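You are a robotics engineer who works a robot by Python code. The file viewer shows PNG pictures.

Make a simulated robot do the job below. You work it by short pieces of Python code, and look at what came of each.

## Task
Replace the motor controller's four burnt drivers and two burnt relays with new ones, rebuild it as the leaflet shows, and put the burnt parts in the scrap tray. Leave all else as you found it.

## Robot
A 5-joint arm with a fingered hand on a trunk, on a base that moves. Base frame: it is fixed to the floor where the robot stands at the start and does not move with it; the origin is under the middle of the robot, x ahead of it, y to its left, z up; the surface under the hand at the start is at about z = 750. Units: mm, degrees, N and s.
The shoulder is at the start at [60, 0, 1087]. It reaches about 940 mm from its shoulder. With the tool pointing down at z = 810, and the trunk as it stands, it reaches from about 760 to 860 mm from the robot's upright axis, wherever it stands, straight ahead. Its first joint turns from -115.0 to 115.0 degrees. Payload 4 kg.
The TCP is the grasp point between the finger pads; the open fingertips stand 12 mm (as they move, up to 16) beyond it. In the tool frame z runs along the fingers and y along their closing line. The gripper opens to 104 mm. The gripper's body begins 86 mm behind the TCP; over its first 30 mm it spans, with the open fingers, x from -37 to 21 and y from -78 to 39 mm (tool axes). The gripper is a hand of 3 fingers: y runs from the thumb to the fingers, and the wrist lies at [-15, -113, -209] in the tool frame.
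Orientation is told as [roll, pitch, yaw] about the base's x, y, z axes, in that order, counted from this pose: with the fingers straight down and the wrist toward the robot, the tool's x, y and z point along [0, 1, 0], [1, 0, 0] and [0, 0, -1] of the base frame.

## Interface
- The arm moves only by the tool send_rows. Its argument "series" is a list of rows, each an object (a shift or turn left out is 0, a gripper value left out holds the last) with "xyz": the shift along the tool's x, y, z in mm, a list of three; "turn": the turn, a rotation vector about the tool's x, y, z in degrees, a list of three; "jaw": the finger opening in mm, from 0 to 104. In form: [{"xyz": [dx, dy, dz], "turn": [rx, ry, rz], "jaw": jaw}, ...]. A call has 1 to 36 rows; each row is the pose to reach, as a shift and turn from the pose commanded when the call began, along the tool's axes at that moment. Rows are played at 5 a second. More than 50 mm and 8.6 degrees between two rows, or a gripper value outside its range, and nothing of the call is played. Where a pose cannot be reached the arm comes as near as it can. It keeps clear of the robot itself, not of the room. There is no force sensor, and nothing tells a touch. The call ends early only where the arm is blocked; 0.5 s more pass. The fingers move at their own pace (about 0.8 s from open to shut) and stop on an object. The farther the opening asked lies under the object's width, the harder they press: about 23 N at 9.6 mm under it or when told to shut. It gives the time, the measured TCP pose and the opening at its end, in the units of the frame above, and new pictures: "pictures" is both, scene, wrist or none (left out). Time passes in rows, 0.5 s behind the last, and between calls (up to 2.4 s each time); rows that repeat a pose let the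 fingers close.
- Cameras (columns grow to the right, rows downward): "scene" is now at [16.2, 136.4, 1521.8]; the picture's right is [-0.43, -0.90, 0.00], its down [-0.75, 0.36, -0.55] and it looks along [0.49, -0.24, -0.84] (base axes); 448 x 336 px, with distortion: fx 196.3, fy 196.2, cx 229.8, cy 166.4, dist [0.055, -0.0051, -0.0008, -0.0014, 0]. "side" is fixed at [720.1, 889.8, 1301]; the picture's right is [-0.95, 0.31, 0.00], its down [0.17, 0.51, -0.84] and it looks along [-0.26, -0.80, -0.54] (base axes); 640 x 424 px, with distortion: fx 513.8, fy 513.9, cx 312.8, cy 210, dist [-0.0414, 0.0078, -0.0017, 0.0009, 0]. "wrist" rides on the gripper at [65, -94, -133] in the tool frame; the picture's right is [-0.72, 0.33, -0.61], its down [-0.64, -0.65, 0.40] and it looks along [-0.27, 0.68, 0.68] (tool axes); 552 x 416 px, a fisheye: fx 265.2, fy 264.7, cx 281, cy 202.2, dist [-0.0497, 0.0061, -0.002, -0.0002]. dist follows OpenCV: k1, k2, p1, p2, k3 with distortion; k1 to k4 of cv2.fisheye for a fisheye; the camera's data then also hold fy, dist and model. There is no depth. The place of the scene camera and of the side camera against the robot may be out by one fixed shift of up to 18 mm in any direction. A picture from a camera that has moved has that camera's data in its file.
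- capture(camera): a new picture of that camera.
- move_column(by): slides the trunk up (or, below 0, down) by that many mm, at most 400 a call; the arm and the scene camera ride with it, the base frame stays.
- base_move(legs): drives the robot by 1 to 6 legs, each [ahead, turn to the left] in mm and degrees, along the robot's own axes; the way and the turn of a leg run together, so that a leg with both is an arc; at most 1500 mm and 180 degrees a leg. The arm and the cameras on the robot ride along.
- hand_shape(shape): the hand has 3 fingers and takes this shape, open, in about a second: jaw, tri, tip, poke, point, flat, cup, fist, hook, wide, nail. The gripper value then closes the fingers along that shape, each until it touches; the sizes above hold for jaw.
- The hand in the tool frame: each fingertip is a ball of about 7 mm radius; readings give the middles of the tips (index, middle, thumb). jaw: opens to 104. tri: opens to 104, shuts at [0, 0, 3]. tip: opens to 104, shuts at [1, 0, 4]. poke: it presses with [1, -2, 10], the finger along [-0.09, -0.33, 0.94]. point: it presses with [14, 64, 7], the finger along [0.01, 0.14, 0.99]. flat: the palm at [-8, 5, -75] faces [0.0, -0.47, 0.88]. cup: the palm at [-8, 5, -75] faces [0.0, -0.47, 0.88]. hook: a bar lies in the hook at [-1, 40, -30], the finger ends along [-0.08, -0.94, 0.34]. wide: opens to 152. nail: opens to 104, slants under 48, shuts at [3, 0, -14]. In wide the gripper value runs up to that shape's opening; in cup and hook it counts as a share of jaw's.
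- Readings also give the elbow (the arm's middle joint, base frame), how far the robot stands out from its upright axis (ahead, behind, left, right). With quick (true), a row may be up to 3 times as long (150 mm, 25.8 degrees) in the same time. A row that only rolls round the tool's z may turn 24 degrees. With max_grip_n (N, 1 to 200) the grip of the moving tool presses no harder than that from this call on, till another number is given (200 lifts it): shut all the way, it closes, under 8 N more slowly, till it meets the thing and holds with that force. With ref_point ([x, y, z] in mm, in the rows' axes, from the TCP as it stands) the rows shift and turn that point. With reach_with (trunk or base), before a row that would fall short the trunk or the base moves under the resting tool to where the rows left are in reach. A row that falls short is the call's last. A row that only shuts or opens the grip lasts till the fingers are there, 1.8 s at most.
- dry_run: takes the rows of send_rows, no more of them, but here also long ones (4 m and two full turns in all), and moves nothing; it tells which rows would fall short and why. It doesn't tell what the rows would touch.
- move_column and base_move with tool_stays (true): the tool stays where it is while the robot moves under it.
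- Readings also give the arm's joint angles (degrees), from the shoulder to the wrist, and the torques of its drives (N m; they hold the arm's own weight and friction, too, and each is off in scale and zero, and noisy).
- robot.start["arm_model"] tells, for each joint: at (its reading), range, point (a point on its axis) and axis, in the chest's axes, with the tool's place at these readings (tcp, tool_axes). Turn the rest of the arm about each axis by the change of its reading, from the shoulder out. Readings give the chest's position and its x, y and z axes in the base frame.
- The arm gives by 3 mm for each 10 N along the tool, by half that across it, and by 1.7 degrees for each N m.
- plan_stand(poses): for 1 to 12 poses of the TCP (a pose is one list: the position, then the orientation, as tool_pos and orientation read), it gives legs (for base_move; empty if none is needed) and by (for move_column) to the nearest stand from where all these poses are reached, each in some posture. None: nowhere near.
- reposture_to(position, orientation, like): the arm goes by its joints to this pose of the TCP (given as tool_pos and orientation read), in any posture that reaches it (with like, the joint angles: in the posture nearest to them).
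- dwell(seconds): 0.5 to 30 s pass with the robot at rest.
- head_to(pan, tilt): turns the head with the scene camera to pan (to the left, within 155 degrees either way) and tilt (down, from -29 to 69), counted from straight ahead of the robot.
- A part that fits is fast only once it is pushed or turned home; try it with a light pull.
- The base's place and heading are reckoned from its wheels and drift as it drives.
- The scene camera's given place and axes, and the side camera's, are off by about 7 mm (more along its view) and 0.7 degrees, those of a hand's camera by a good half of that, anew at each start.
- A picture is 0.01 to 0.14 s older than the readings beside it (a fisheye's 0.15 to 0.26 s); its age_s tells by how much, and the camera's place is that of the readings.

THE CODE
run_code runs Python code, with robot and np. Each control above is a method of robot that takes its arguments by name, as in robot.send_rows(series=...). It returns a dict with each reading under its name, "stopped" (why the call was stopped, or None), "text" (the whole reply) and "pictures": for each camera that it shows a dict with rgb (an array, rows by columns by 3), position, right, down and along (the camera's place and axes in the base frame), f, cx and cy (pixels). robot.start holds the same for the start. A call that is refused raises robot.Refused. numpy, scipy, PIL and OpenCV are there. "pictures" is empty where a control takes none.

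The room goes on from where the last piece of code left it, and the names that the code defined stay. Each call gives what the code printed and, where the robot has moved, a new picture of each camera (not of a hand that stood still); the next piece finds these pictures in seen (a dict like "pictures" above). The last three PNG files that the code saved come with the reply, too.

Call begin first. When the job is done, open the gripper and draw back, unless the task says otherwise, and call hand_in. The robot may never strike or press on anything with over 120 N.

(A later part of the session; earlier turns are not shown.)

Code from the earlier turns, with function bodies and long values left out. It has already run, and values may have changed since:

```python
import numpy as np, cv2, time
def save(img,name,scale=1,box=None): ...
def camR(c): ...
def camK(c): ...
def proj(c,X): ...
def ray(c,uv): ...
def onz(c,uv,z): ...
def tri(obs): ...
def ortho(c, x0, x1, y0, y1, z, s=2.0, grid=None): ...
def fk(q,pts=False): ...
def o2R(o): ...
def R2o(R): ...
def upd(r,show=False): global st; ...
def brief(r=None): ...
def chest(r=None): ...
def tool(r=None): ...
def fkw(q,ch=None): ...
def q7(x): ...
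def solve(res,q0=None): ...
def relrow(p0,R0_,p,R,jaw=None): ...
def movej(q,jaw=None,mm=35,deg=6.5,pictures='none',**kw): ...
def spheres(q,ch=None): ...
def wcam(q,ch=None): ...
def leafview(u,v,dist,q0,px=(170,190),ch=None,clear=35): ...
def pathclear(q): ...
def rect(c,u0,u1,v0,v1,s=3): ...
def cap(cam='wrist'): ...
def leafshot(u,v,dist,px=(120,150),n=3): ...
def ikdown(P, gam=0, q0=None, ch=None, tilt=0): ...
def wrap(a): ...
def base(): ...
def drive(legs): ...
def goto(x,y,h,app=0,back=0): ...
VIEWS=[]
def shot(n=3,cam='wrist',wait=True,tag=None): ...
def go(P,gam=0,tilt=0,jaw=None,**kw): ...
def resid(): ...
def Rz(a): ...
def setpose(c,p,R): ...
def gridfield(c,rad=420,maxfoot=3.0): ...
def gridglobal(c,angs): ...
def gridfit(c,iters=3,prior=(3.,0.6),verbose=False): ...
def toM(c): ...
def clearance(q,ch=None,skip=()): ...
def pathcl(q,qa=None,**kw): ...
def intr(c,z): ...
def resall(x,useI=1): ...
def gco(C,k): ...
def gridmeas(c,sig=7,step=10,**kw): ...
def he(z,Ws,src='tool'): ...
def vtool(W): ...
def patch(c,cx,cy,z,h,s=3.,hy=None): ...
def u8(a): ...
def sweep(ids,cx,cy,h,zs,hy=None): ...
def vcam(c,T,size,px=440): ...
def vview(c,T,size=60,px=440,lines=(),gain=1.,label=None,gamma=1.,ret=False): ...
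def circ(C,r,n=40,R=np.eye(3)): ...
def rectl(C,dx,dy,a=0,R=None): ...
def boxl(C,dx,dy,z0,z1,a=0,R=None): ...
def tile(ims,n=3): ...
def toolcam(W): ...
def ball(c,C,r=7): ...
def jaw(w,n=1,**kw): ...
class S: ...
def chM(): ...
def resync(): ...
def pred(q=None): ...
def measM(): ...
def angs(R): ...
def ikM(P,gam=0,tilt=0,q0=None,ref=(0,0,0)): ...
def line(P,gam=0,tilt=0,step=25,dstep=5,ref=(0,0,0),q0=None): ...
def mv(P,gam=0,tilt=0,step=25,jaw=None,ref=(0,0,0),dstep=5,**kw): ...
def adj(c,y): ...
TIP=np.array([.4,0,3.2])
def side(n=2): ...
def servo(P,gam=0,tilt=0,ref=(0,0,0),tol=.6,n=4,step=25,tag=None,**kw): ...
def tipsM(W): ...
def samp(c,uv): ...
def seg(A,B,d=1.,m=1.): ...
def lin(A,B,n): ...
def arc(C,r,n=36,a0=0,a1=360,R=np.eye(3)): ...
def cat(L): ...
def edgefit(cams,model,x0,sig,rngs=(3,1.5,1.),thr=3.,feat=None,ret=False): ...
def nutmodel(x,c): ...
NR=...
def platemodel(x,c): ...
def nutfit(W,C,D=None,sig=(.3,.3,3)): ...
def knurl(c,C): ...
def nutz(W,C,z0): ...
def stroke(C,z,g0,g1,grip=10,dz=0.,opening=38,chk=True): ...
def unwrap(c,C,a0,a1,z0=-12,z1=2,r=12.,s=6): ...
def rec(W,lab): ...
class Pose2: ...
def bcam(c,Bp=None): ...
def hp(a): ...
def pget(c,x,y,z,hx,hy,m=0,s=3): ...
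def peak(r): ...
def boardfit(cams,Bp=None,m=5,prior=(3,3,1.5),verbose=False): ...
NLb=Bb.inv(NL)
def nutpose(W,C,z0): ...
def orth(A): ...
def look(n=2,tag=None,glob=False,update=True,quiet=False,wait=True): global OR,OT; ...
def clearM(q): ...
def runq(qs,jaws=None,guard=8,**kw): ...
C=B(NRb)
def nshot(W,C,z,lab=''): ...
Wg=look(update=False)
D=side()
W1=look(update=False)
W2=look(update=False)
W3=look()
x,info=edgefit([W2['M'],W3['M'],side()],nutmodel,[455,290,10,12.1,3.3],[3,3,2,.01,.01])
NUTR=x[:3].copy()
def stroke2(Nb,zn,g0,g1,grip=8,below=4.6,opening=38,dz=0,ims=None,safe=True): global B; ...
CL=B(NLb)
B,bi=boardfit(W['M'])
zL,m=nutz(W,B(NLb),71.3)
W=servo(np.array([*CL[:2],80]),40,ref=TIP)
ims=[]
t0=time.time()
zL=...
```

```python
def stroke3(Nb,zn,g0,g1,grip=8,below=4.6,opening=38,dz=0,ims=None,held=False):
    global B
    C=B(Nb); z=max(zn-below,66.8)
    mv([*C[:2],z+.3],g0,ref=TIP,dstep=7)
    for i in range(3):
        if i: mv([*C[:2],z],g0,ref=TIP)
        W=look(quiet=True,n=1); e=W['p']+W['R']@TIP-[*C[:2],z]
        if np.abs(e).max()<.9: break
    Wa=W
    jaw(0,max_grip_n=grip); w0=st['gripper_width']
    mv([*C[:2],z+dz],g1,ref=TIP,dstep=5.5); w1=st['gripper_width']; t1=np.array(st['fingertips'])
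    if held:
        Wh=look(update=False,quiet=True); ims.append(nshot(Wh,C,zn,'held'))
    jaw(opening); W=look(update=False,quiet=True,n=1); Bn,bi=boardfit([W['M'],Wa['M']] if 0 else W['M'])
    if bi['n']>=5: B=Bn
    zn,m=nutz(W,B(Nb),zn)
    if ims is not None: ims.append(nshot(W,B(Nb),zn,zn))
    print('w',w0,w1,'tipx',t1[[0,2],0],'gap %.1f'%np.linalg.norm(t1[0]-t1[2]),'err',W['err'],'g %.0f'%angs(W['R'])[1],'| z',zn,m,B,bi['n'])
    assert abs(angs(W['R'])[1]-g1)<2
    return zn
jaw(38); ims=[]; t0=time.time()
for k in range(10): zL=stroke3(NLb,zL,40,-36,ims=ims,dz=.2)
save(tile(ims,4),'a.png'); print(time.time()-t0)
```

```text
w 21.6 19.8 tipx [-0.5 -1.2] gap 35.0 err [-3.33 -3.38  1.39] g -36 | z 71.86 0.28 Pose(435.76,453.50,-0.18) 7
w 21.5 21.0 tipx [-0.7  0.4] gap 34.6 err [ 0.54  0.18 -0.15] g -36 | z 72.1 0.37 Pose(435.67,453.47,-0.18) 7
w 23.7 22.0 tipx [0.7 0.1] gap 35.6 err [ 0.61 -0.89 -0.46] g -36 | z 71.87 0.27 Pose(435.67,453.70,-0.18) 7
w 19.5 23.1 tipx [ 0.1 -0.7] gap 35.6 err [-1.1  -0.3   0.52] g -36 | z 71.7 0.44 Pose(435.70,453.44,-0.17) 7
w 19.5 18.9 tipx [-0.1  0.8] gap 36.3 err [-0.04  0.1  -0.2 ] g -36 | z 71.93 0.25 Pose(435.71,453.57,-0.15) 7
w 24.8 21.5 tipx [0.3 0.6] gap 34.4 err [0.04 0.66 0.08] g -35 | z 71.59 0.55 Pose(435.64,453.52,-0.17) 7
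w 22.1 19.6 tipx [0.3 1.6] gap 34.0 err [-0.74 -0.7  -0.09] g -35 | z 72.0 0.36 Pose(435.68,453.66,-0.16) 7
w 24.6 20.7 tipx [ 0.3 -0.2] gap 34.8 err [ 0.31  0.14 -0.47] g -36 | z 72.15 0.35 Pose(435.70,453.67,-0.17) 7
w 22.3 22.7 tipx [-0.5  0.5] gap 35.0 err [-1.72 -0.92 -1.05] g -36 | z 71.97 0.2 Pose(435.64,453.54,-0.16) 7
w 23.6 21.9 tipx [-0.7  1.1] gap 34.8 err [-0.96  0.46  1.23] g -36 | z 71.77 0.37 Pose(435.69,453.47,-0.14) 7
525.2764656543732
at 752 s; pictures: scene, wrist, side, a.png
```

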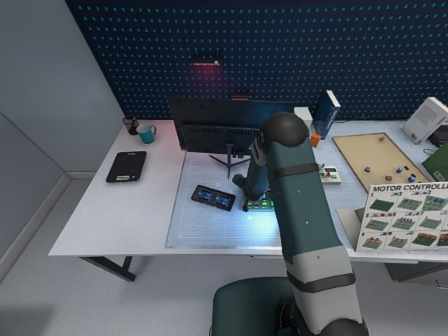

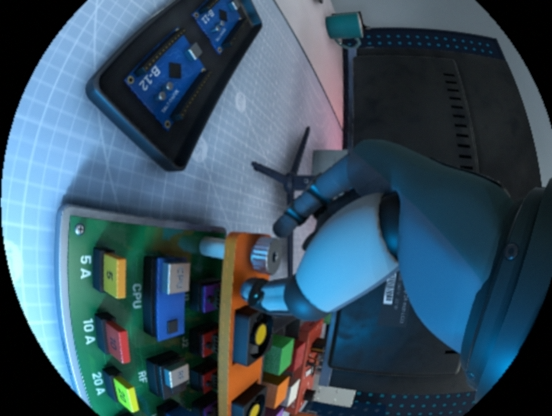

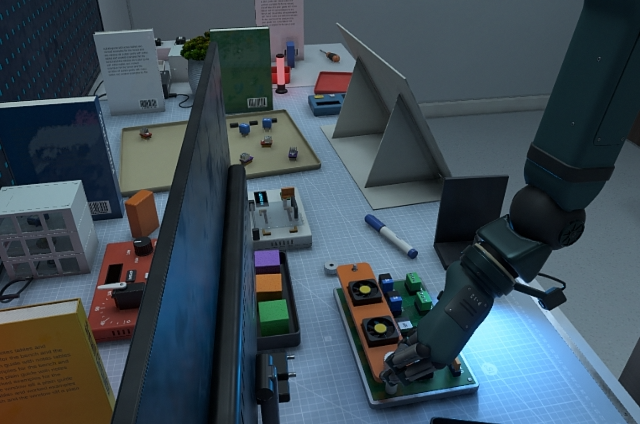

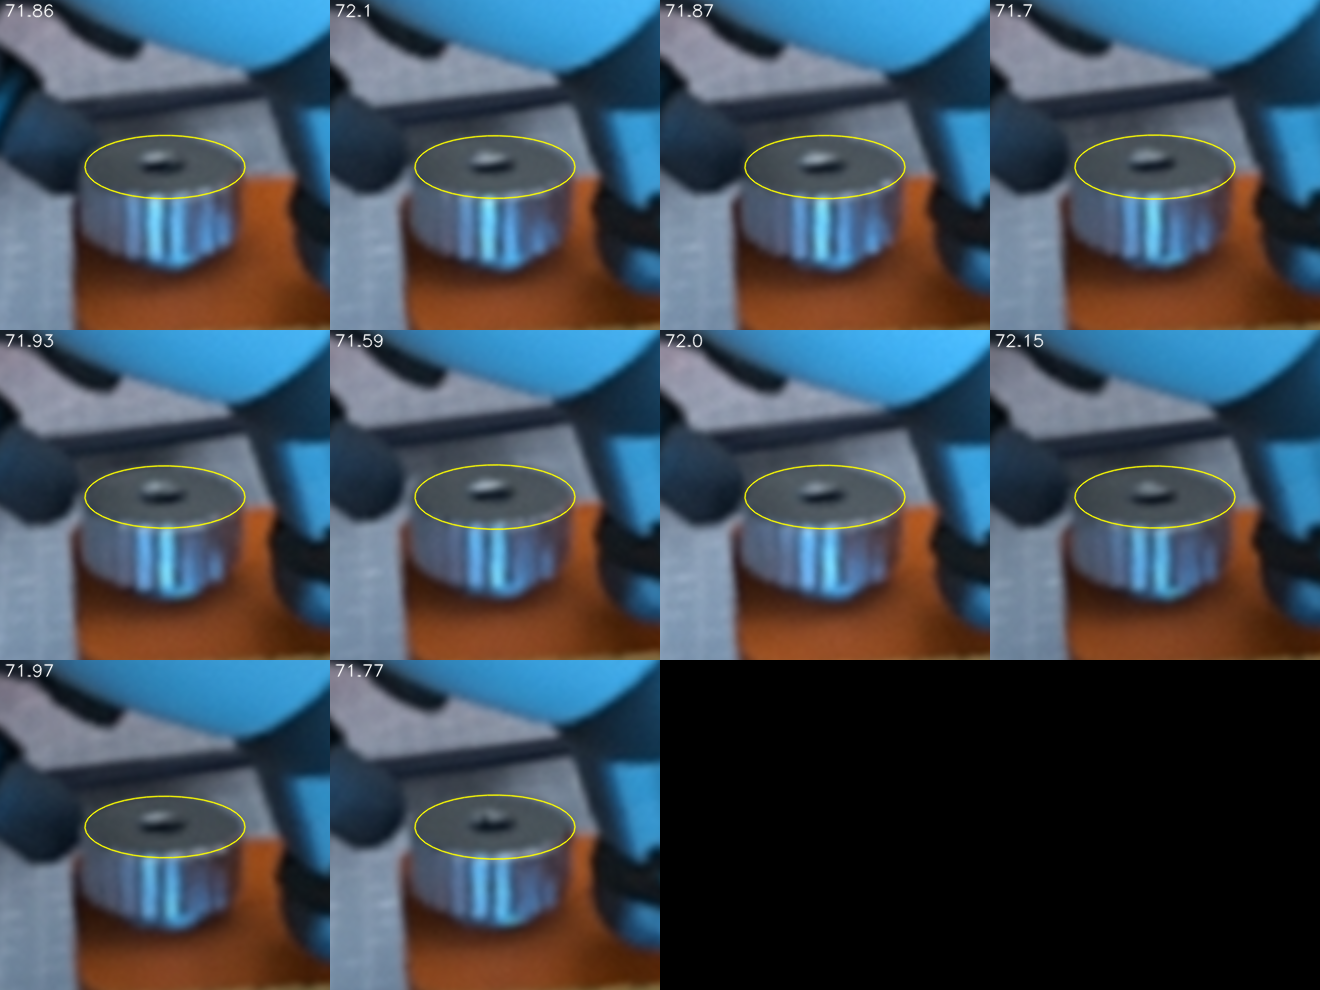

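```python
ims=[]
mv([*CL[:2],85],0,ref=TIP); W=look(); W_=W
mv([*CL[:2],90],25,ref=TIP); W=look(); B,bi=boardfit([W_['M'],W['M']]); print(B,bi)
x,info=edgefit([W_['M'],W['M'],side()],nutmodel,[*B(NLb),12.1,3.3],[2,2,2,.01,.01]); print(x,info,B.inv(x[:3]),NLb)
CL=x[:3].copy()
W=servo(np.array([*CL[:2],66.8]),15,ref=TIP,step=6,tol=.6)
jaw(0,max_grip_n=14); print(st['gripper_width'],st['fingertips'])
for g in (8,1,-6,-13,-20):
    mv([*CL[:2],66.8],g,ref=TIP,dstep=4); W=look(update=False,quiet=True,n=1); t1=np.array(st['fingertips']); print(g,st['gripper_width'],t1[0],t1[2],W['err']); ims.append(nshot(W,CL,71.3,g))
    if np.linalg.norm(t1[0]-t1[2])<28: break
jaw(38,max_grip_n=8); mv([*CL[:2],68],-36,ref=TIP); W=look(quiet=True); B,bi=boardfit(W['M']); print(B,nutz(W,B(NLb),71.8)); ims.append(nshot(W,CL,71.3))
save(tile(ims,3),'a.png')
```

```text
#202 tool [435.39 546.98  89.64] ang [7.12 0.3  0.06] err [-0.49 -0.22  1.44] w 39.6 | n 1087 0.097 0.99 [-1.55  0.99  0.54  0.01 -0.07 -0.01]
#203 tool [435.32 546.07  91.21] ang [-23.73  24.89  -0.14] err [ 0.17  0.04 -1.52] w 39.6 | n 1191 0.106 0.96 [-1.63  1.05  0.17 -0.04 -0.07  0.04]
Pose(435.83,454.11,0.01) {'n': 21, 'med': 0.16}
[436.08 547.57  71.03  12.1    3.3 ] {'n': 167, 'of': 192, 'med': 0.18, 'sd': array([0.06, 0.06, 0.09, 0.01, 0.01])} [ 0.27 93.45 71.03] [-0.39 93.88 71.32]
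#205 servo [436.08 547.57  66.8 ] e [-0.55 -0.31  0.55] ang [-12.92  15.1    0.13] it 2 w 39.6 n 1213 0.99
20.8 [[0.5, 15.7, 3.9], [-9.0, -3.2, -53.5], [-0.3, -17.5, 2.4]]
8 20.3 [ 0.5 15.7  3.9] [  2.3 -17.9   3.2] [ 0.58 -1.09  0.17]
1 20.3 [ 0.5 15.7  3.9] [  1.2 -17.8   2.4] [ 0.97 -2.4   0.57]
-6 20.9 [ 0.5 15.7  3.9] [ -0.5 -16.5   2.3] [ 0.36 -0.32  0.42]
-13 21.4 [ 0.5 15.7  3.9] [  0.8 -16.8   2.3] [-0.14 -0.14  0.51]
-20 19.4 [ 0.4 17.7  3.8] [  1.5 -16.9   3.7] [ 0.06 -0.45  0.98]
Pose(435.62,453.65,-0.15) (71.71, 0.27)
at 776 s; pictures: scene, wrist, side, a.png
```

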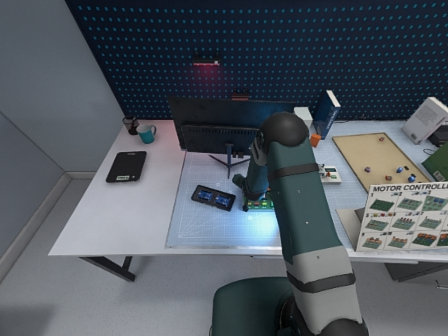

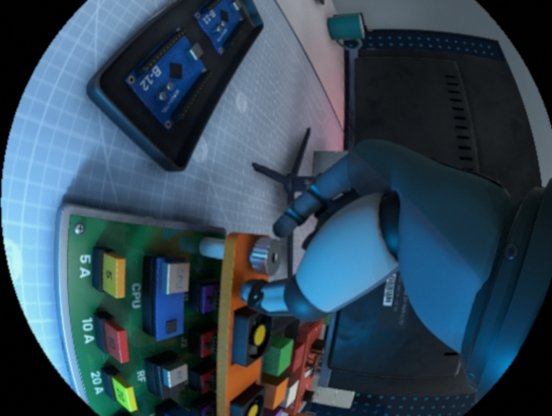

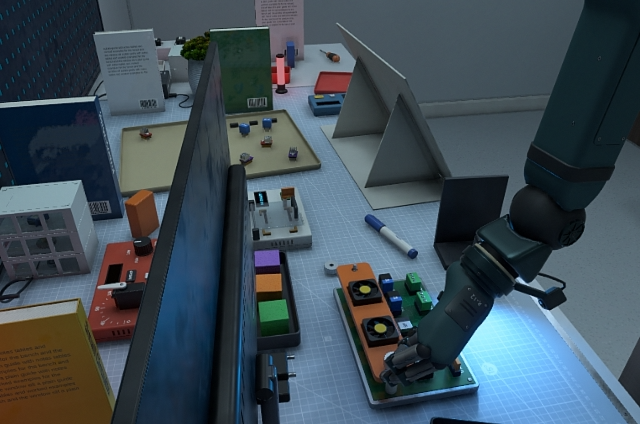

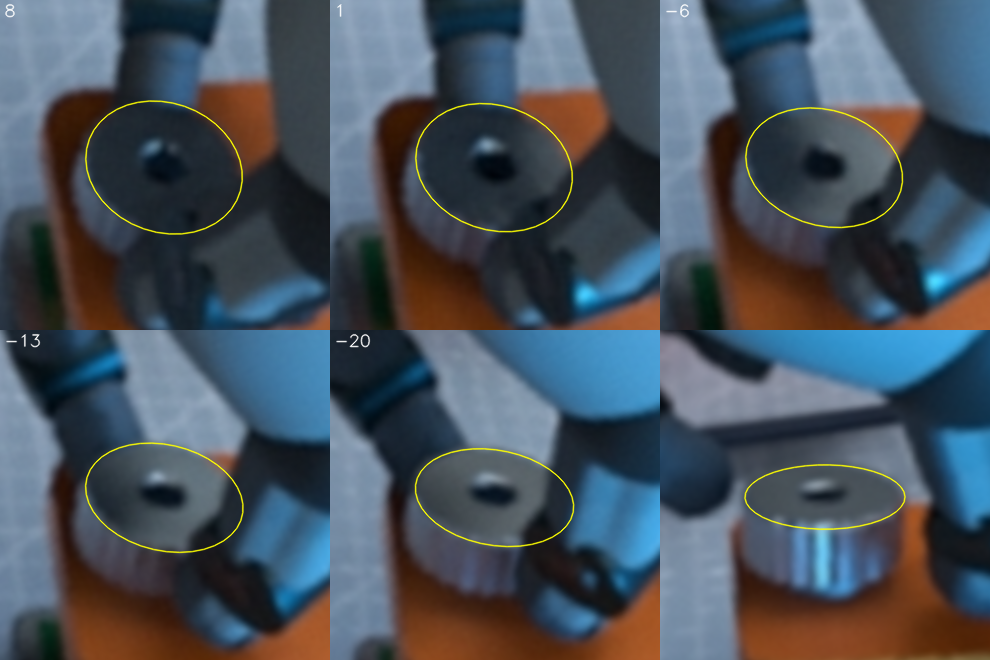

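```python
rows=[]
def kphase(W,C):
    a=np.degrees(np.arctan2(*(W['M']['position']-C)[1::-1])); a0=np.round(a/15)*15-45
    im=unwrap(W['M'],C,a0,a0+90,z0=-7.5,z1=-2.5).mean((0,2)); im=np.log(im+10); im-=cv2.GaussianBlur(im[None],(0,0),40)[0]
    t=np.radians(a0+np.arange(len(im))/6); z=(im*np.hanning(len(im))*np.exp(24j*t)).sum()
    return round(float(np.degrees(np.angle(z))/24),1),round(float(abs(z)/len(im)*4),2)
for W in VIEWS[169:]:
    if angs(W['R'])[1]<-34:
        im=u8(unwrap(W['M'],CL,90,210,z0=-7,z1=-1)*1.3); cv2.putText(im,str(W['id']),(3,14),0,.5,(255,255,0),1); rows.append(im); print(W['id'],kphase(W,CL),end='; ')
print()
for W in VIEWS[45:155]:
    if angs(W['R'])[1]<-29 and W['st']['gripper_width']>30: print(W['id'],kphase(W,(NR if W['id']<73 else np.r_[435.7,360.2,72.])),end='; ')
save(np.vstack(rows),'a.png')
```

```text
169 (2.9, 0.12); 176 (4.4, 0.14); 180 (5.2, 0.14); 183 (6.2, 0.14); 185 (-7.1, 0.14); 187 (-5.0, 0.13); 189 (-3.3, 0.13); 191 (-2.6, 0.13); 193 (-1.4, 0.13); 195 (-0.5, 0.12); 198 (0.7, 0.12); 201 (0.9, 0.14); 211 (-7.0, 0.13); 
49 (4.5, 0.08); 53 (5.2, 0.1); 57 (5.4, 0.09); 68 (-5.7, 0.09); 72 (-4.7, 0.1); 75 (-3.3, 0.1); 78 (-7.0, 0.11); 82 (-7.1, 0.11); 85 (4.7, 0.1); 90 (-3.7, 0.11); 93 (-4.3, 0.1); 97 (-2.3, 0.1); 100 (-5.3, 0.09); 103 (-1.1, 0.09); 108 (6.0, 0.1); 111 (-0.9, 0.1); 114 (-5.0, 0.09); 118 (-3.7, 0.09); 122 (-1.0, 0.1); 126 (-2.3, 0.08); 130 (-2.7, 0.08); 135 (-1.9, 0.07); 138 (2.5, 0.08); 144 (-6.6, 0.04); 145 (-5.7, 0.07); 149 (-4.4, 0.07);
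at 776 s; pictures: a.png
```

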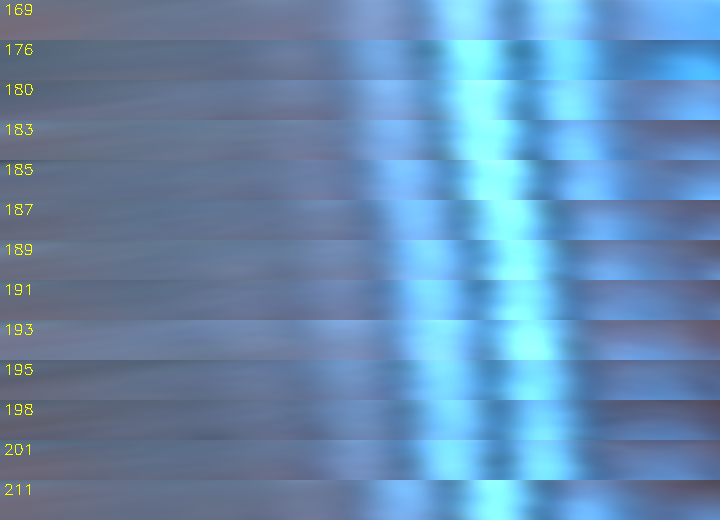

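```python
ims=[]; NLb2=B.inv(CL)
def firm(C,z,g0,g1,grip=14,n=4):
    mv([*C[:2],z+.5],g0,ref=TIP,dstep=7); W=servo(np.array([*C[:2],z]),g0,ref=TIP,step=6,tol=.6)
    jaw(0,max_grip_n=grip)
    for g in np.linspace(g0,g1,n+1)[1:]:
        mv([*C[:2],z],g,ref=TIP,dstep=4); t1=np.array(st['fingertips']); print('  ',g,st['gripper_width'],t1[0],t1[2])
        if np.linalg.norm(t1[0]-t1[2])<28: break
    jaw(38,max_grip_n=8)
firm(CL,66.8,24,-20)
mv([*CL[:2],67.5],-36,ref=TIP); W=look(quiet=True); B,bi=boardfit(W['M']); print(B,nutz(W,B(NLb2),71.8),kphase(W,CL)); ims.append(nshot(W,CL,71.3))
zL=71.5
for k in range(3): zL=stroke3(NLb2,zL,40,-36,ims=ims,dz=.2); print(kphase(VIEWS[-1],CL))
save(tile(ims,4),'a.png')
```

```text
#213 servo [436.08 547.57  66.8 ] e [0.25 0.06 0.52] ang [-22.94  24.11  -0.07] it 2 w 38.9 n 1219 0.96
   13.0 21.8 [ 0.5 15.   3.7] [  2.3 -18.3   1.3]
   2.0 21.8 [ 0.2 15.9  3.1] [  4.3 -17.8   2.3]
   -9.0 21.1 [-0.4 14.8  3.9] [ -4.4 -16.8   1.9]
   -20.0 20.6 [-0.1 14.1  3.8] [ -1.3 -16.6   2. ]
Pose(435.75,453.57,-0.14) (71.71, 0.22) (-5.7, 0.13)
w 21.0 24.1 tipx [-0.4 -0.2] gap 36.6 err [-0.46 -0.26  0.26] g -36 | z 71.73 0.31 Pose(435.64,453.61,-0.16) 7
(-4.8, 0.14)
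w 22.8 19.8 tipx [-0.6  0.2] gap 33.6 err [-0.84  0.38  0.44] g -36 | z 71.74 0.35 Pose(435.64,453.57,-0.13) 7
(-3.3, 0.14)
w 20.5 19.1 tipx [ 0.4 -0.8] gap 34.6 err [ 0.6   1.02 -0.49] g -36 | z 71.86 0.22 Pose(435.62,453.68,-0.14) 7
(-1.1, 0.13)
at 832 s; pictures: scene, wrist, side, a.png
```

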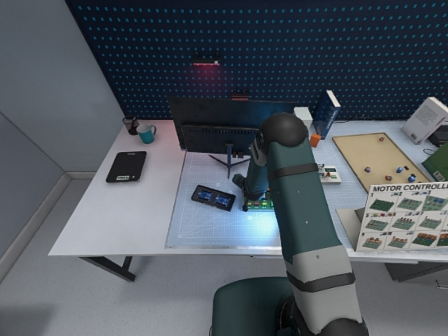

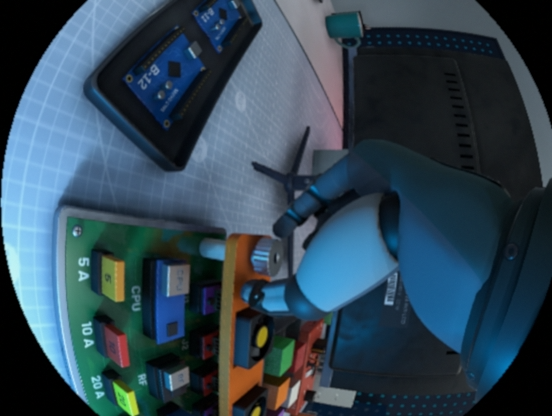

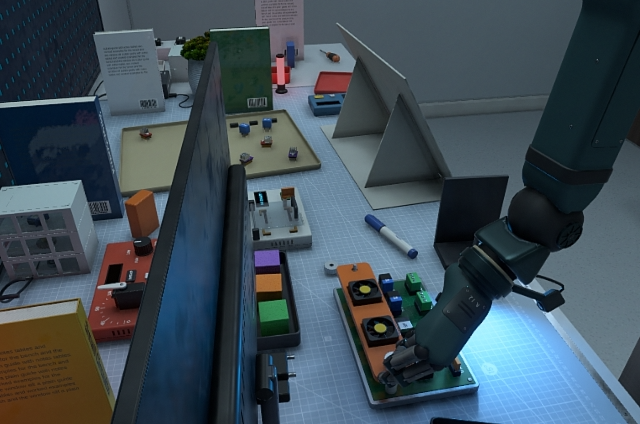

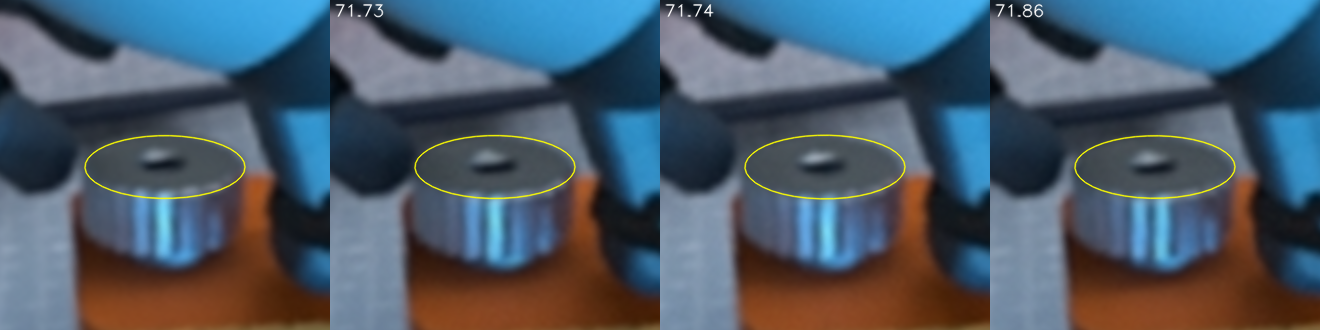

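```python
ims=[]
def firm(C,z,g0,g1,grip=14,n=4,tilt=2.5,pics=None):
    mv([*C[:2],z+1],g0,tilt,ref=TIP,dstep=7); W=servo(np.array([*C[:2],z]),g0,tilt,ref=TIP,step=6,tol=.6)
    jaw(0,max_grip_n=grip); print('  ',st['gripper_width'],st['fingertips'][0],st['fingertips'][2])
    for g in np.linspace(g0,g1,n+1)[1:]:
        mv([*C[:2],z],g,tilt,ref=TIP,dstep=4); t1=np.array(st['fingertips']); print('  ',g,st['gripper_width'],t1[0],t1[2],end=' ')
        if pics is not None: W=look(update=False,quiet=True,n=1); pics.append(nshot(W,C,71.3,round(g))); print(kphase(W,C),W['err'],end='')
        print()
        if np.linalg.norm(t1[0]-t1[2])<25: break
    jaw(38,max_grip_n=8)
firm(CL,66.0,6,-30,grip=20,n=6,pics=ims)
mv([*CL[:2],67.5],-36,ref=TIP); W=look(quiet=True); B,bi=boardfit(W['M']); print(B,nutz(W,B(NLb2),71.8),kphase(W,CL)); ims.append(nshot(W,CL,71.3))
save(tile(ims,4),'a.png')
```

```text
#223 servo [436.08 547.57  66.  ] e [ 0.34 -0.14  0.41] ang [-0.46  5.93  2.6 ] it 2 w 37.7 n 1140 0.98
   20.0 [-0.5, 14.8, 3.7] [0.5, -24.2, 2.9]
   0.0 20.0 [ 3.3 16.2  3.6] [  4.5 -25.1   2.8] (-3.6, 0.01) [ 0.51 -2.35  0.66]
   -6.0 19.3 [ 1.7 15.6  4.8] [  7.8 -24.8   3. ] (3.2, 0.02) [ 0.31 -2.35  1.36]
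   -12.0 21.2 [ 1.5 16.2  4.3] [  5.5 -25.7   2.9] (-6.7, 0.09) [ 6.24 -1.88  2.24]
   -18.0 0.1 [0.3 4.5 4.1] [-5.1  3.2 -2.7] (6.1, 0.11) [5.94 0.58 3.77]
Pose(432.91,455.64,1.54) (71.67, 0.27) (1.3, 0.11)
at 854 s; pictures: scene, wrist, side, a.png
```

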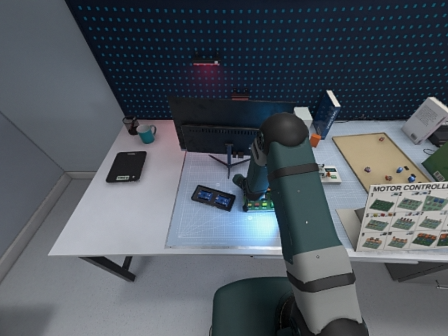

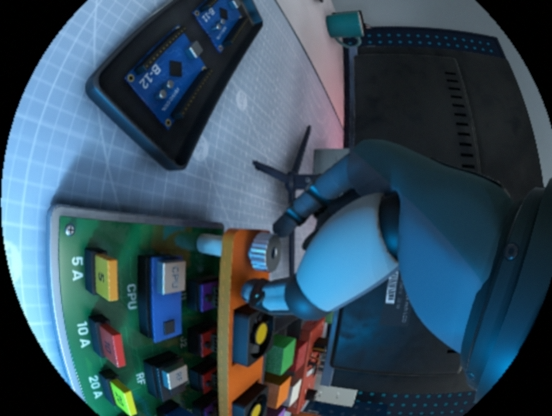

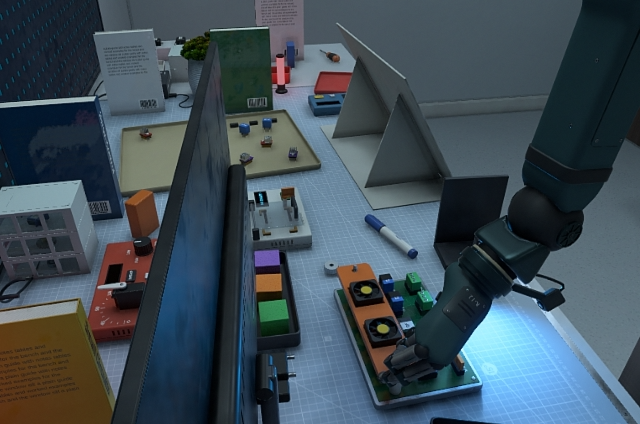

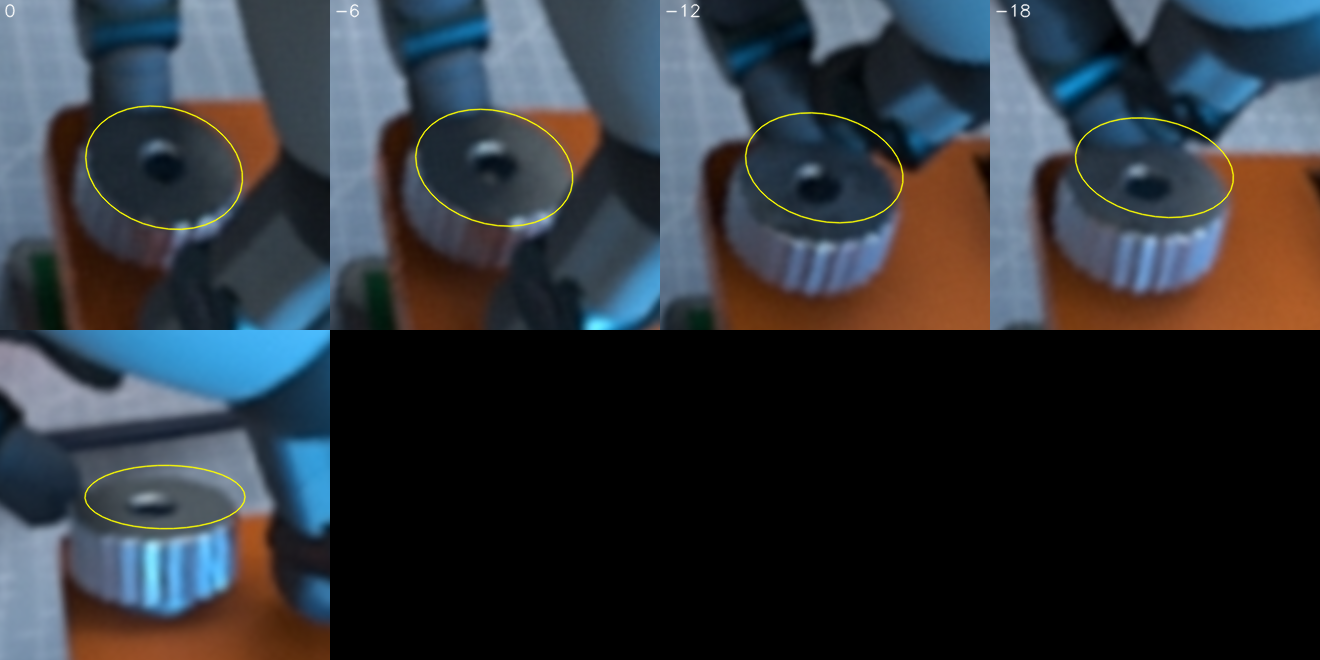

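```python
def remeasure(Nb,zn):
    global B
    C=B(Nb)
    mv([*C[:2],90],0,ref=TIP); Wa=look(quiet=True)
    mv([*C[:2],92],25,ref=TIP); Wb=look(quiet=True); B,bi=boardfit([Wa['M'],Wb['M']])
    x,info=edgefit([Wa['M'],Wb['M'],side()],nutmodel,[*B(Nb)[:2],zn,12.1,3.3],[2,2,2,.01,.01]); print(B,bi,'nut',x[:3],info['med'],B.inv(x[:3]))
    return x[:3]
mv([*CL[:2],92],-36,ref=TIP,step=8); CL=remeasure(NLb2,71.3)
mv([*CL[:2],110],0,ref=TIP); upd(robot.hand_shape(shape='tri')); jaw(38); print(st['fingertips'])
TRI=np.array([-.3,-1.,3.4])
mv([*CL[:2],85],9,ref=TRI); W=servo(np.array([*CL[:2],68.2]),9,ref=TRI,step=5,tol=.6); ims=[nshot(W,CL,71.3)]
jaw(0,max_grip_n=20); print(st['gripper_width'],st['fingertips']); W=look(update=False); ims.append(nshot(W,CL,71.3)); print(np.array(tipsM(W))-CL)
save(tile(ims+[vview(side(),CL,50,330)],3),'a.png')
```

```text
Pose(433.06,456.26,1.65) {'n': 21, 'med': 0.16} nut [430.56 549.74  71.2 ] 0.17 [ 0.19 93.51 71.2 ]
[[7.5, 26.3, 3.4], [-8.7, 25.8, 4.0], [0.7, -27.2, 2.9]]
#233 servo [430.56 549.74  68.2 ] e [-0.37 -0.36  0.35] ang [-4.7   8.92 -0.15] it 3 w 38.2 n 1155 0.96
20.1 [[9.1, 15.3, 3.9], [-8.7, 14.4, 5.0], [-1.3, -20.1, 3.1]]
#234 tool [431.04 550.13  71.21] ang [-4.59  8.93 -0.13] err [-0.14  1.06 -0.75] w 17.8 | n 1171 0.096 0.97 [-0.29 -0.02 -0.02  0.   -0.19 -0.03]
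[[ 14.33   7.97  -0.99]
 [ 13.5   -8.56  -4.6 ]
 [-17.62   2.49  -3.39]]
at 874 s; pictures: scene, wrist, side, a.png
```

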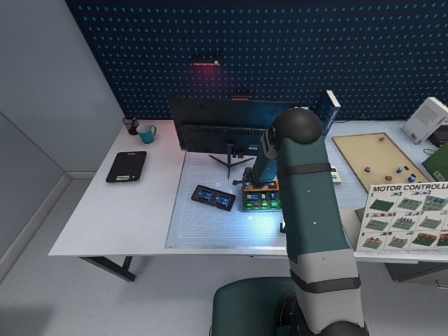

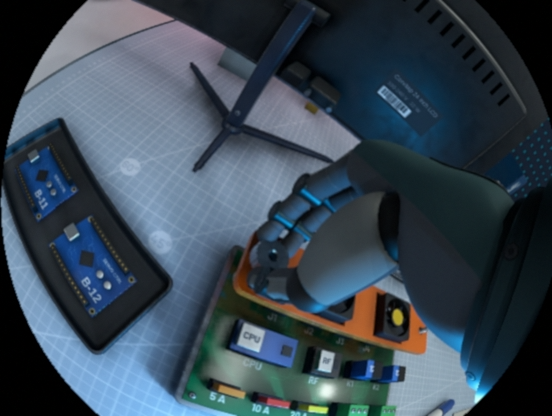

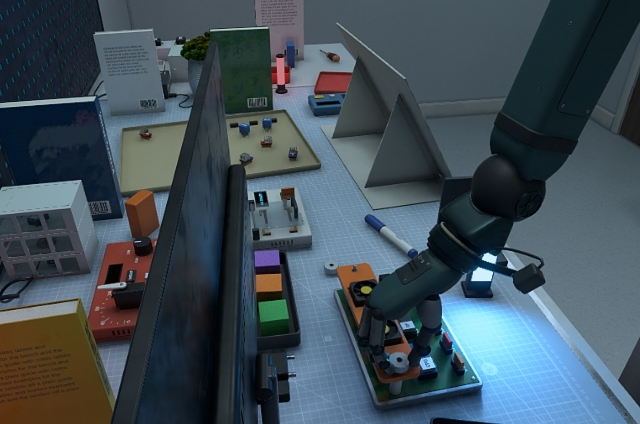

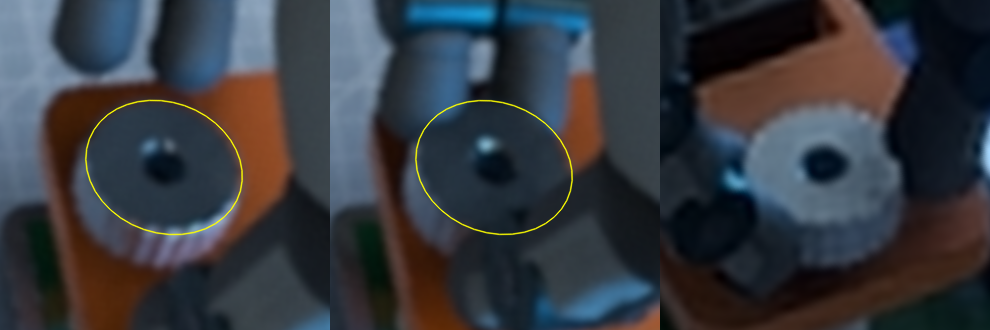

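```python
ims=[];rows=[]
for g in (5,1,-3,-6,-9,-12,-15):
    mv([*CL[:2],68.2],g,0,ref=TRI,dstep=4); W=look(update=False,quiet=True,n=2); t1=np.array(st['fingertips']); print(g,'%.1f'%angs(W['R'])[0],st['gripper_width'],t1[0],t1[1],t1[2],kphase(W,CL),W['err'])
    ims.append(nshot(W,CL,71.3,g)); rows.append(u8(unwrap(W['M'],CL,70,190,z0=-9,z1=0)*1.8))
    if st['gripper_width']<12: break
jaw(38,max_grip_n=8); W=look(quiet=True); B,bi=boardfit(W['M']); print(B,kphase(W,CL)); ims.append(nshot(W,CL,71.3))
save(tile(ims,4),'a.png'); save(np.vstack(rows),'b.png')
```

```text
5 0.7 16.6 [ 7.9 13.8  2.9] [-8. 14.  4.] [  1.3 -18.1   3.2] (-2.0, 0.03) [-0.18  0.13 -0.49]
1 6.4 15.7 [ 8.3 13.5  3. ] [-7.2 13.3  3.1] [  2.5 -17.7   2.6] (0.0, 0.04) [ 0.36 -0.04 -0.53]
-3 12.0 15.2 [ 8.8 14.   4.1] [-7.3 12.7  4.1] [  2.9 -17.7   2.4] (2.1, 0.05) [ 0.23 -0.45 -0.34]
-6 16.2 15.2 [ 8.8 14.   4.1] [-7.3 12.7  4.1] [  1.7 -18.2   1.7] (-5.3, 0.05) [-0.03  0.15 -0.35]
-9 20.4 15.1 [ 9.4 13.1  3.1] [-7.3 12.7  4.1] [ -0.4 -17.6   3.2] (1.4, 0.05) [ 0.19  0.38 -0.44]
-12 24.5 15.1 [ 9.4 13.1  3.1] [-7.3 12.7  4.1] [ -0.4 -17.6   3.2] (4.5, 0.04) [ 0.1   0.48 -0.25]
-15 28.3 15.2 [ 8.1 12.9  3. ] [-7.3 12.7  4.1] [ -0.4 -17.6   3.2] (7.5, 0.03) [0.19 0.85 0.  ]
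Pose(432.91,455.69,1.36) (6.4, 0.03)
at 884 s; pictures: scene, wrist, side, a.png, b.png
```

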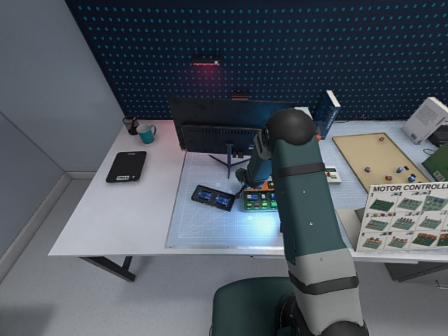

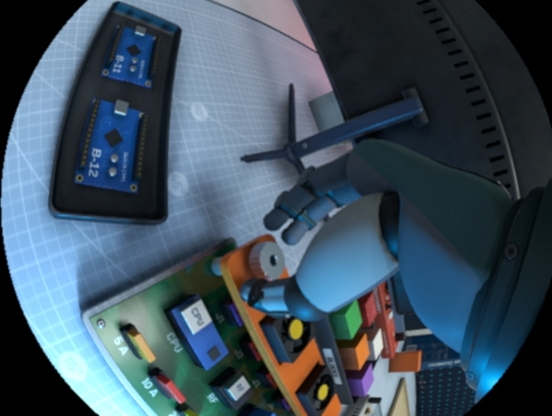

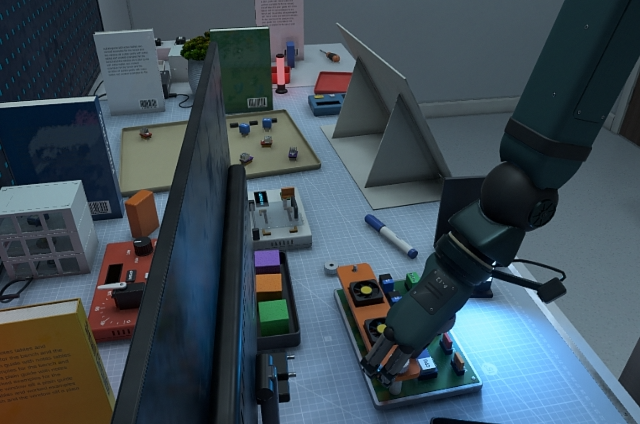

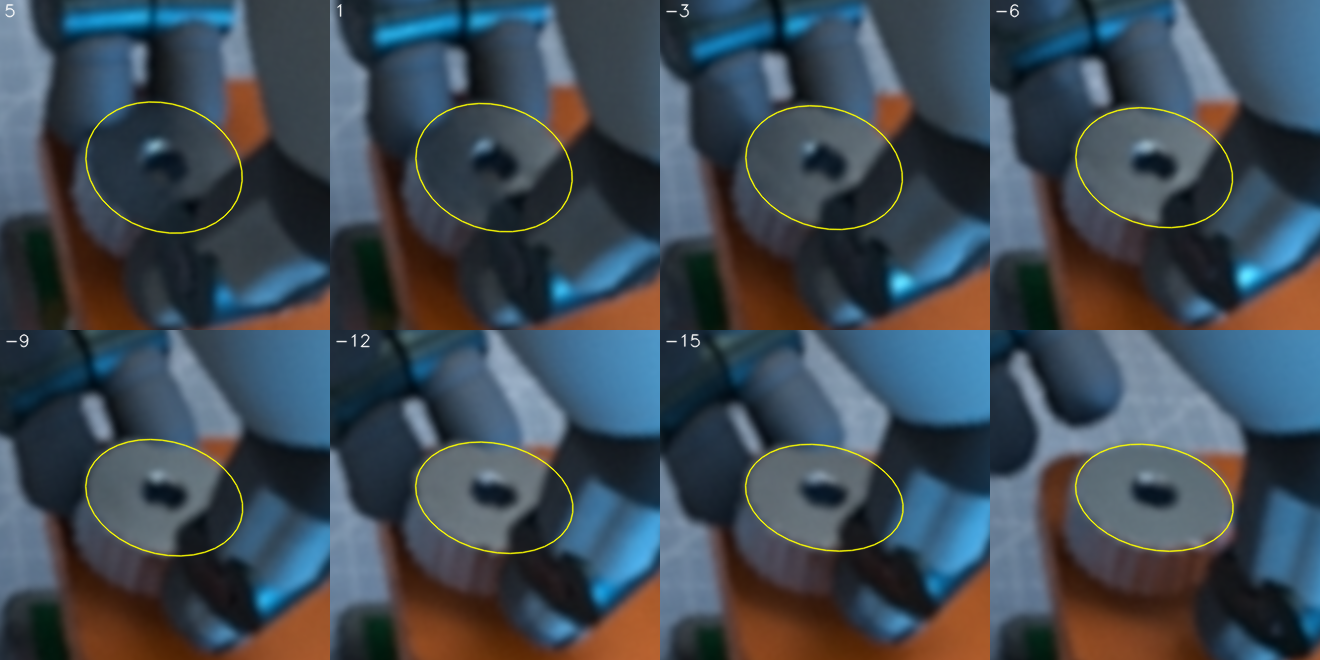

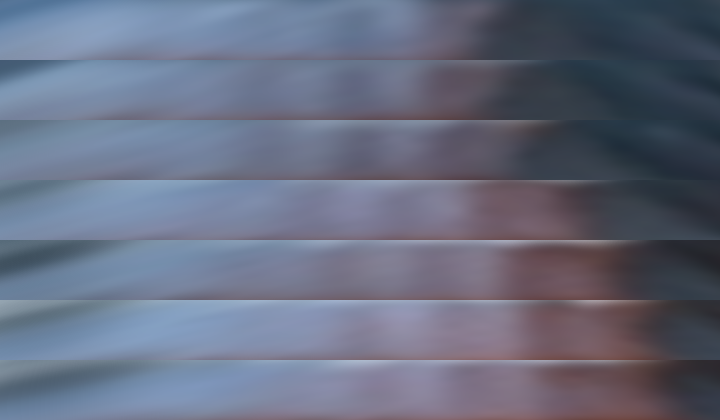

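```python
mv([*CL[:2],110],0,ref=TIP,step=10); upd(robot.hand_shape(shape='tip')); jaw(38)
NLb2=np.array([-.1,93.9,71.3]); print(B(NLb2),CL)
mv([*CL[:2],80],40,ref=TIP); look(); mv([*CL[:2],67.5],40,ref=TIP,step=5)
ims=[]; zL=71.5
for k in range(4): zL=stroke3(NLb2,zL,40,-36,ims=ims,dz=.2,below=4.3); print(kphase(VIEWS[-1],CL))
save(tile(ims,4),'a.png')
```

```text
[430.59 549.56  71.3 ] [430.56 549.74  71.2 ]
#243 tool [428.71 547.88  80.87] ang [-34.91  39.81   0.13] err [-0.49  0.08 -1.33] w 37.8 | n 1181 0.107 0.96 [-1.04 -0.01 -1.2  -0.02 -0.07 -0.04]
w 18.0 16.6 tipx [ 0.4 -0.9] gap 34.8 err [-0.44 -1.09 -0.04] g -36 | z 71.86 0.4 Pose(432.96,455.83,1.51) 7
(-4.1, 0.14)
w 19.2 17.9 tipx [0.3 0.5] gap 34.7 err [0.49 0.44 0.56] g -36 | z 71.95 0.31 Pose(432.94,455.85,1.53) 7
(-4.9, 0.13)
w 19.7 18.8 tipx [-0.2  1. ] gap 33.8 err [ 1.19 -1.1   0.51] g -36 | z 72.1 0.4 Pose(432.90,455.72,1.50) 7
(-0.5, 0.15)
w 20.2 19.9 tipx [-0.1  1.8] gap 34.9 err [ 0.07 -0.11  0.27] g -36 | z 72.26 0.31 Pose(432.92,455.75,1.52) 7
(-1.9, 0.13)
at 942 s; pictures: scene, wrist, side, a.png
```

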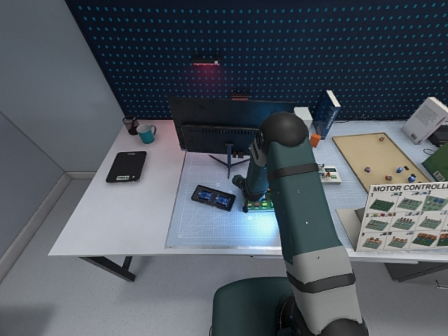

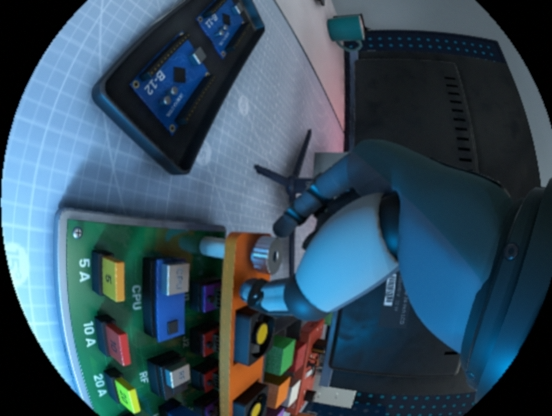

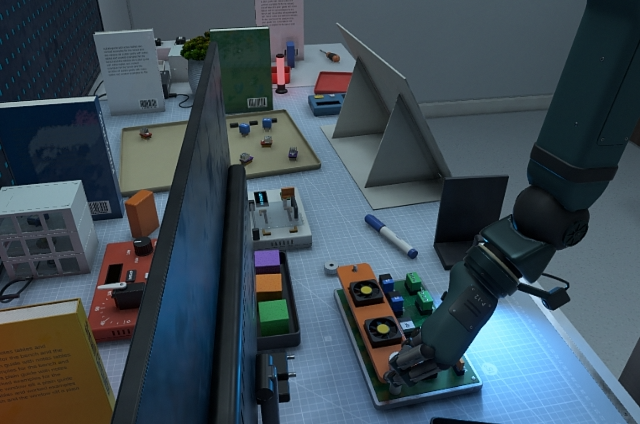

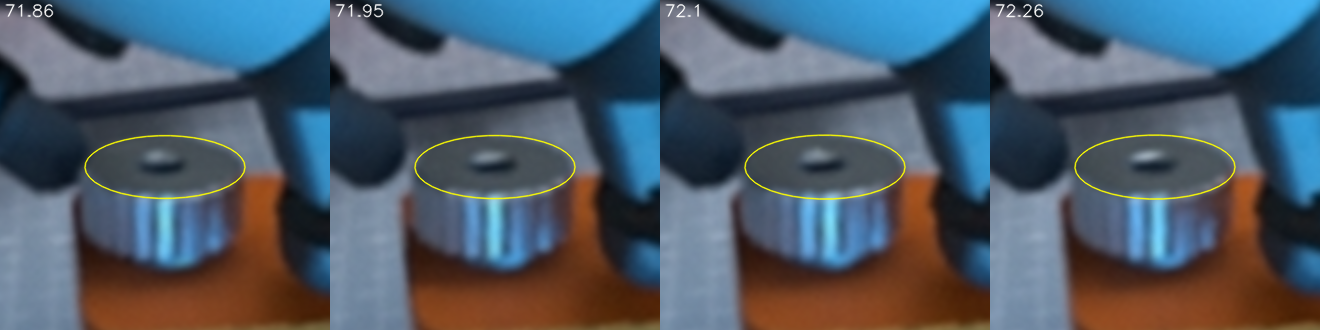

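```python
import cProfile,pstats,io
ims=[]; t0=time.time(); pr=cProfile.Profile(); pr.enable()
zL=stroke3(NLb2,zL,40,-36,ims=ims,dz=.2,below=4.6)
pr.disable(); s_=io.StringIO(); pstats.Stats(pr,stream=s_).sort_stats('cumtime').print_stats(14); print('\n'.join(l[:130] for l in s_.getvalue().split('\n')[4:22]))
for k in range(11): zL=stroke3(NLb2,zL+.1,40,-36,ims=ims,dz=.2,below=4.8)
save(tile(ims,4),'a.png'); print(time.time()-t0)
```

```text
w 22.4 22.9 tipx [-0.6 -0.5] gap 35.9 err [1.07 0.63 0.04] g -36 | z 72.56 0.31 Pose(432.91,455.65,1.52) 7

   ncalls  tottime  percall  cumtime  percall filename:lineno(function)
        1    0.001    0.001   63.009   63.009 code46:2(stroke3)
       11    0.000    0.000   57.105    5.191 solution.py:20(answered)
      220   57.013    0.259   57.013    0.259 {built-in method select.select}
        3    0.000    0.000   36.544   12.181 code24:42(mv)
        3    0.001    0.000   35.907   11.969 code40:26(runq)
        3    0.001    0.000   16.910    5.637 code40:4(look)
        3    0.002    0.001   12.063    4.021 code14:3(shot)
        2    0.000    0.000    9.261    4.631 code23:7(jaw)
        3    0.000    0.000    8.787    2.929 code8:12(cap)
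        3    0.011    0.004    4.841    1.614 code16:60(gridfit)
        6    0.383    0.064    4.683    0.781 code20:4(gridmeas)


w 20.6 19.8 tipx [-0.4 -0.3] gap 34.2 err [-0.1   0.79  0.23] g -36 | z 72.82 0.43 Pose(432.94,455.74,1.52) 7
w 22.4 22.0 tipx [0.7 0.2] gap 34.0 err [-0.45 -0.49  0.25] g -36 | z 73.05 0.2 Pose(432.95,455.62,1.51) 7
w 20.4 19.4 tipx [-0.2  1. ] gap 33.3 err [-0.22 -0.64  0.78] g -36 | z 73.16 0.2 Pose(433.00,455.76,1.55) 7
w 18.7 16.7 tipx [0.2 0.2] gap 35.2 err [-1.76 -0.65 -0.36] g -36 | z 73.34 0.22 Pose(432.91,455.86,1.52) 7
w 21.9 17.3 tipx [ 0.7 -1. ] gap 35.1 err [-0.42  1.18  0.59] g -36 | z 73.64 0.31 Pose(432.91,455.79,1.53) 7
w 19.0 18.2 tipx [-0.4 -0.2] gap 34.6 err [ 1.12 -0.46 -0.77] g -36 | z 73.89 0.31 Pose(432.86,455.76,1.52) 7
w 20.7 17.8 tipx [0.7 1.5] gap 33.5 err [ 0.4  -0.15  1.56] g -36 | z 74.02 0.26 Pose(432.87,455.73,1.55) 7
w 21.0 21.2 tipx [-0.6 -0.3] gap 35.3 err [0.17 0.46 0.36] g -36 | z 74.18 0.29 Pose(432.91,455.80,1.54) 7
w 20.6 17.2 tipx [-0.5 -0.2] gap 35.0 err [-0.3   0.4   1.11] g -36 | z 74.42 0.23 Pose(432.94,455.78,1.56) 7
w 23.4 20.6 tipx [-0.4  1.1] gap 33.1 err [-0.67  0.71  0.6 ] g -36 | z 74.58 0.21 Pose(432.90,455.79,1.54) 7
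w 19.8 19.2 tipx [-0.2  0. ] gap 34.9 err [-0.46  0.66  0.7 ] g -36 | z 74.71 0.18 Pose(432.81,455.82,1.53) 7
500.1315426826477
at 1108 s; pictures: scene, wrist, side, a.png
```

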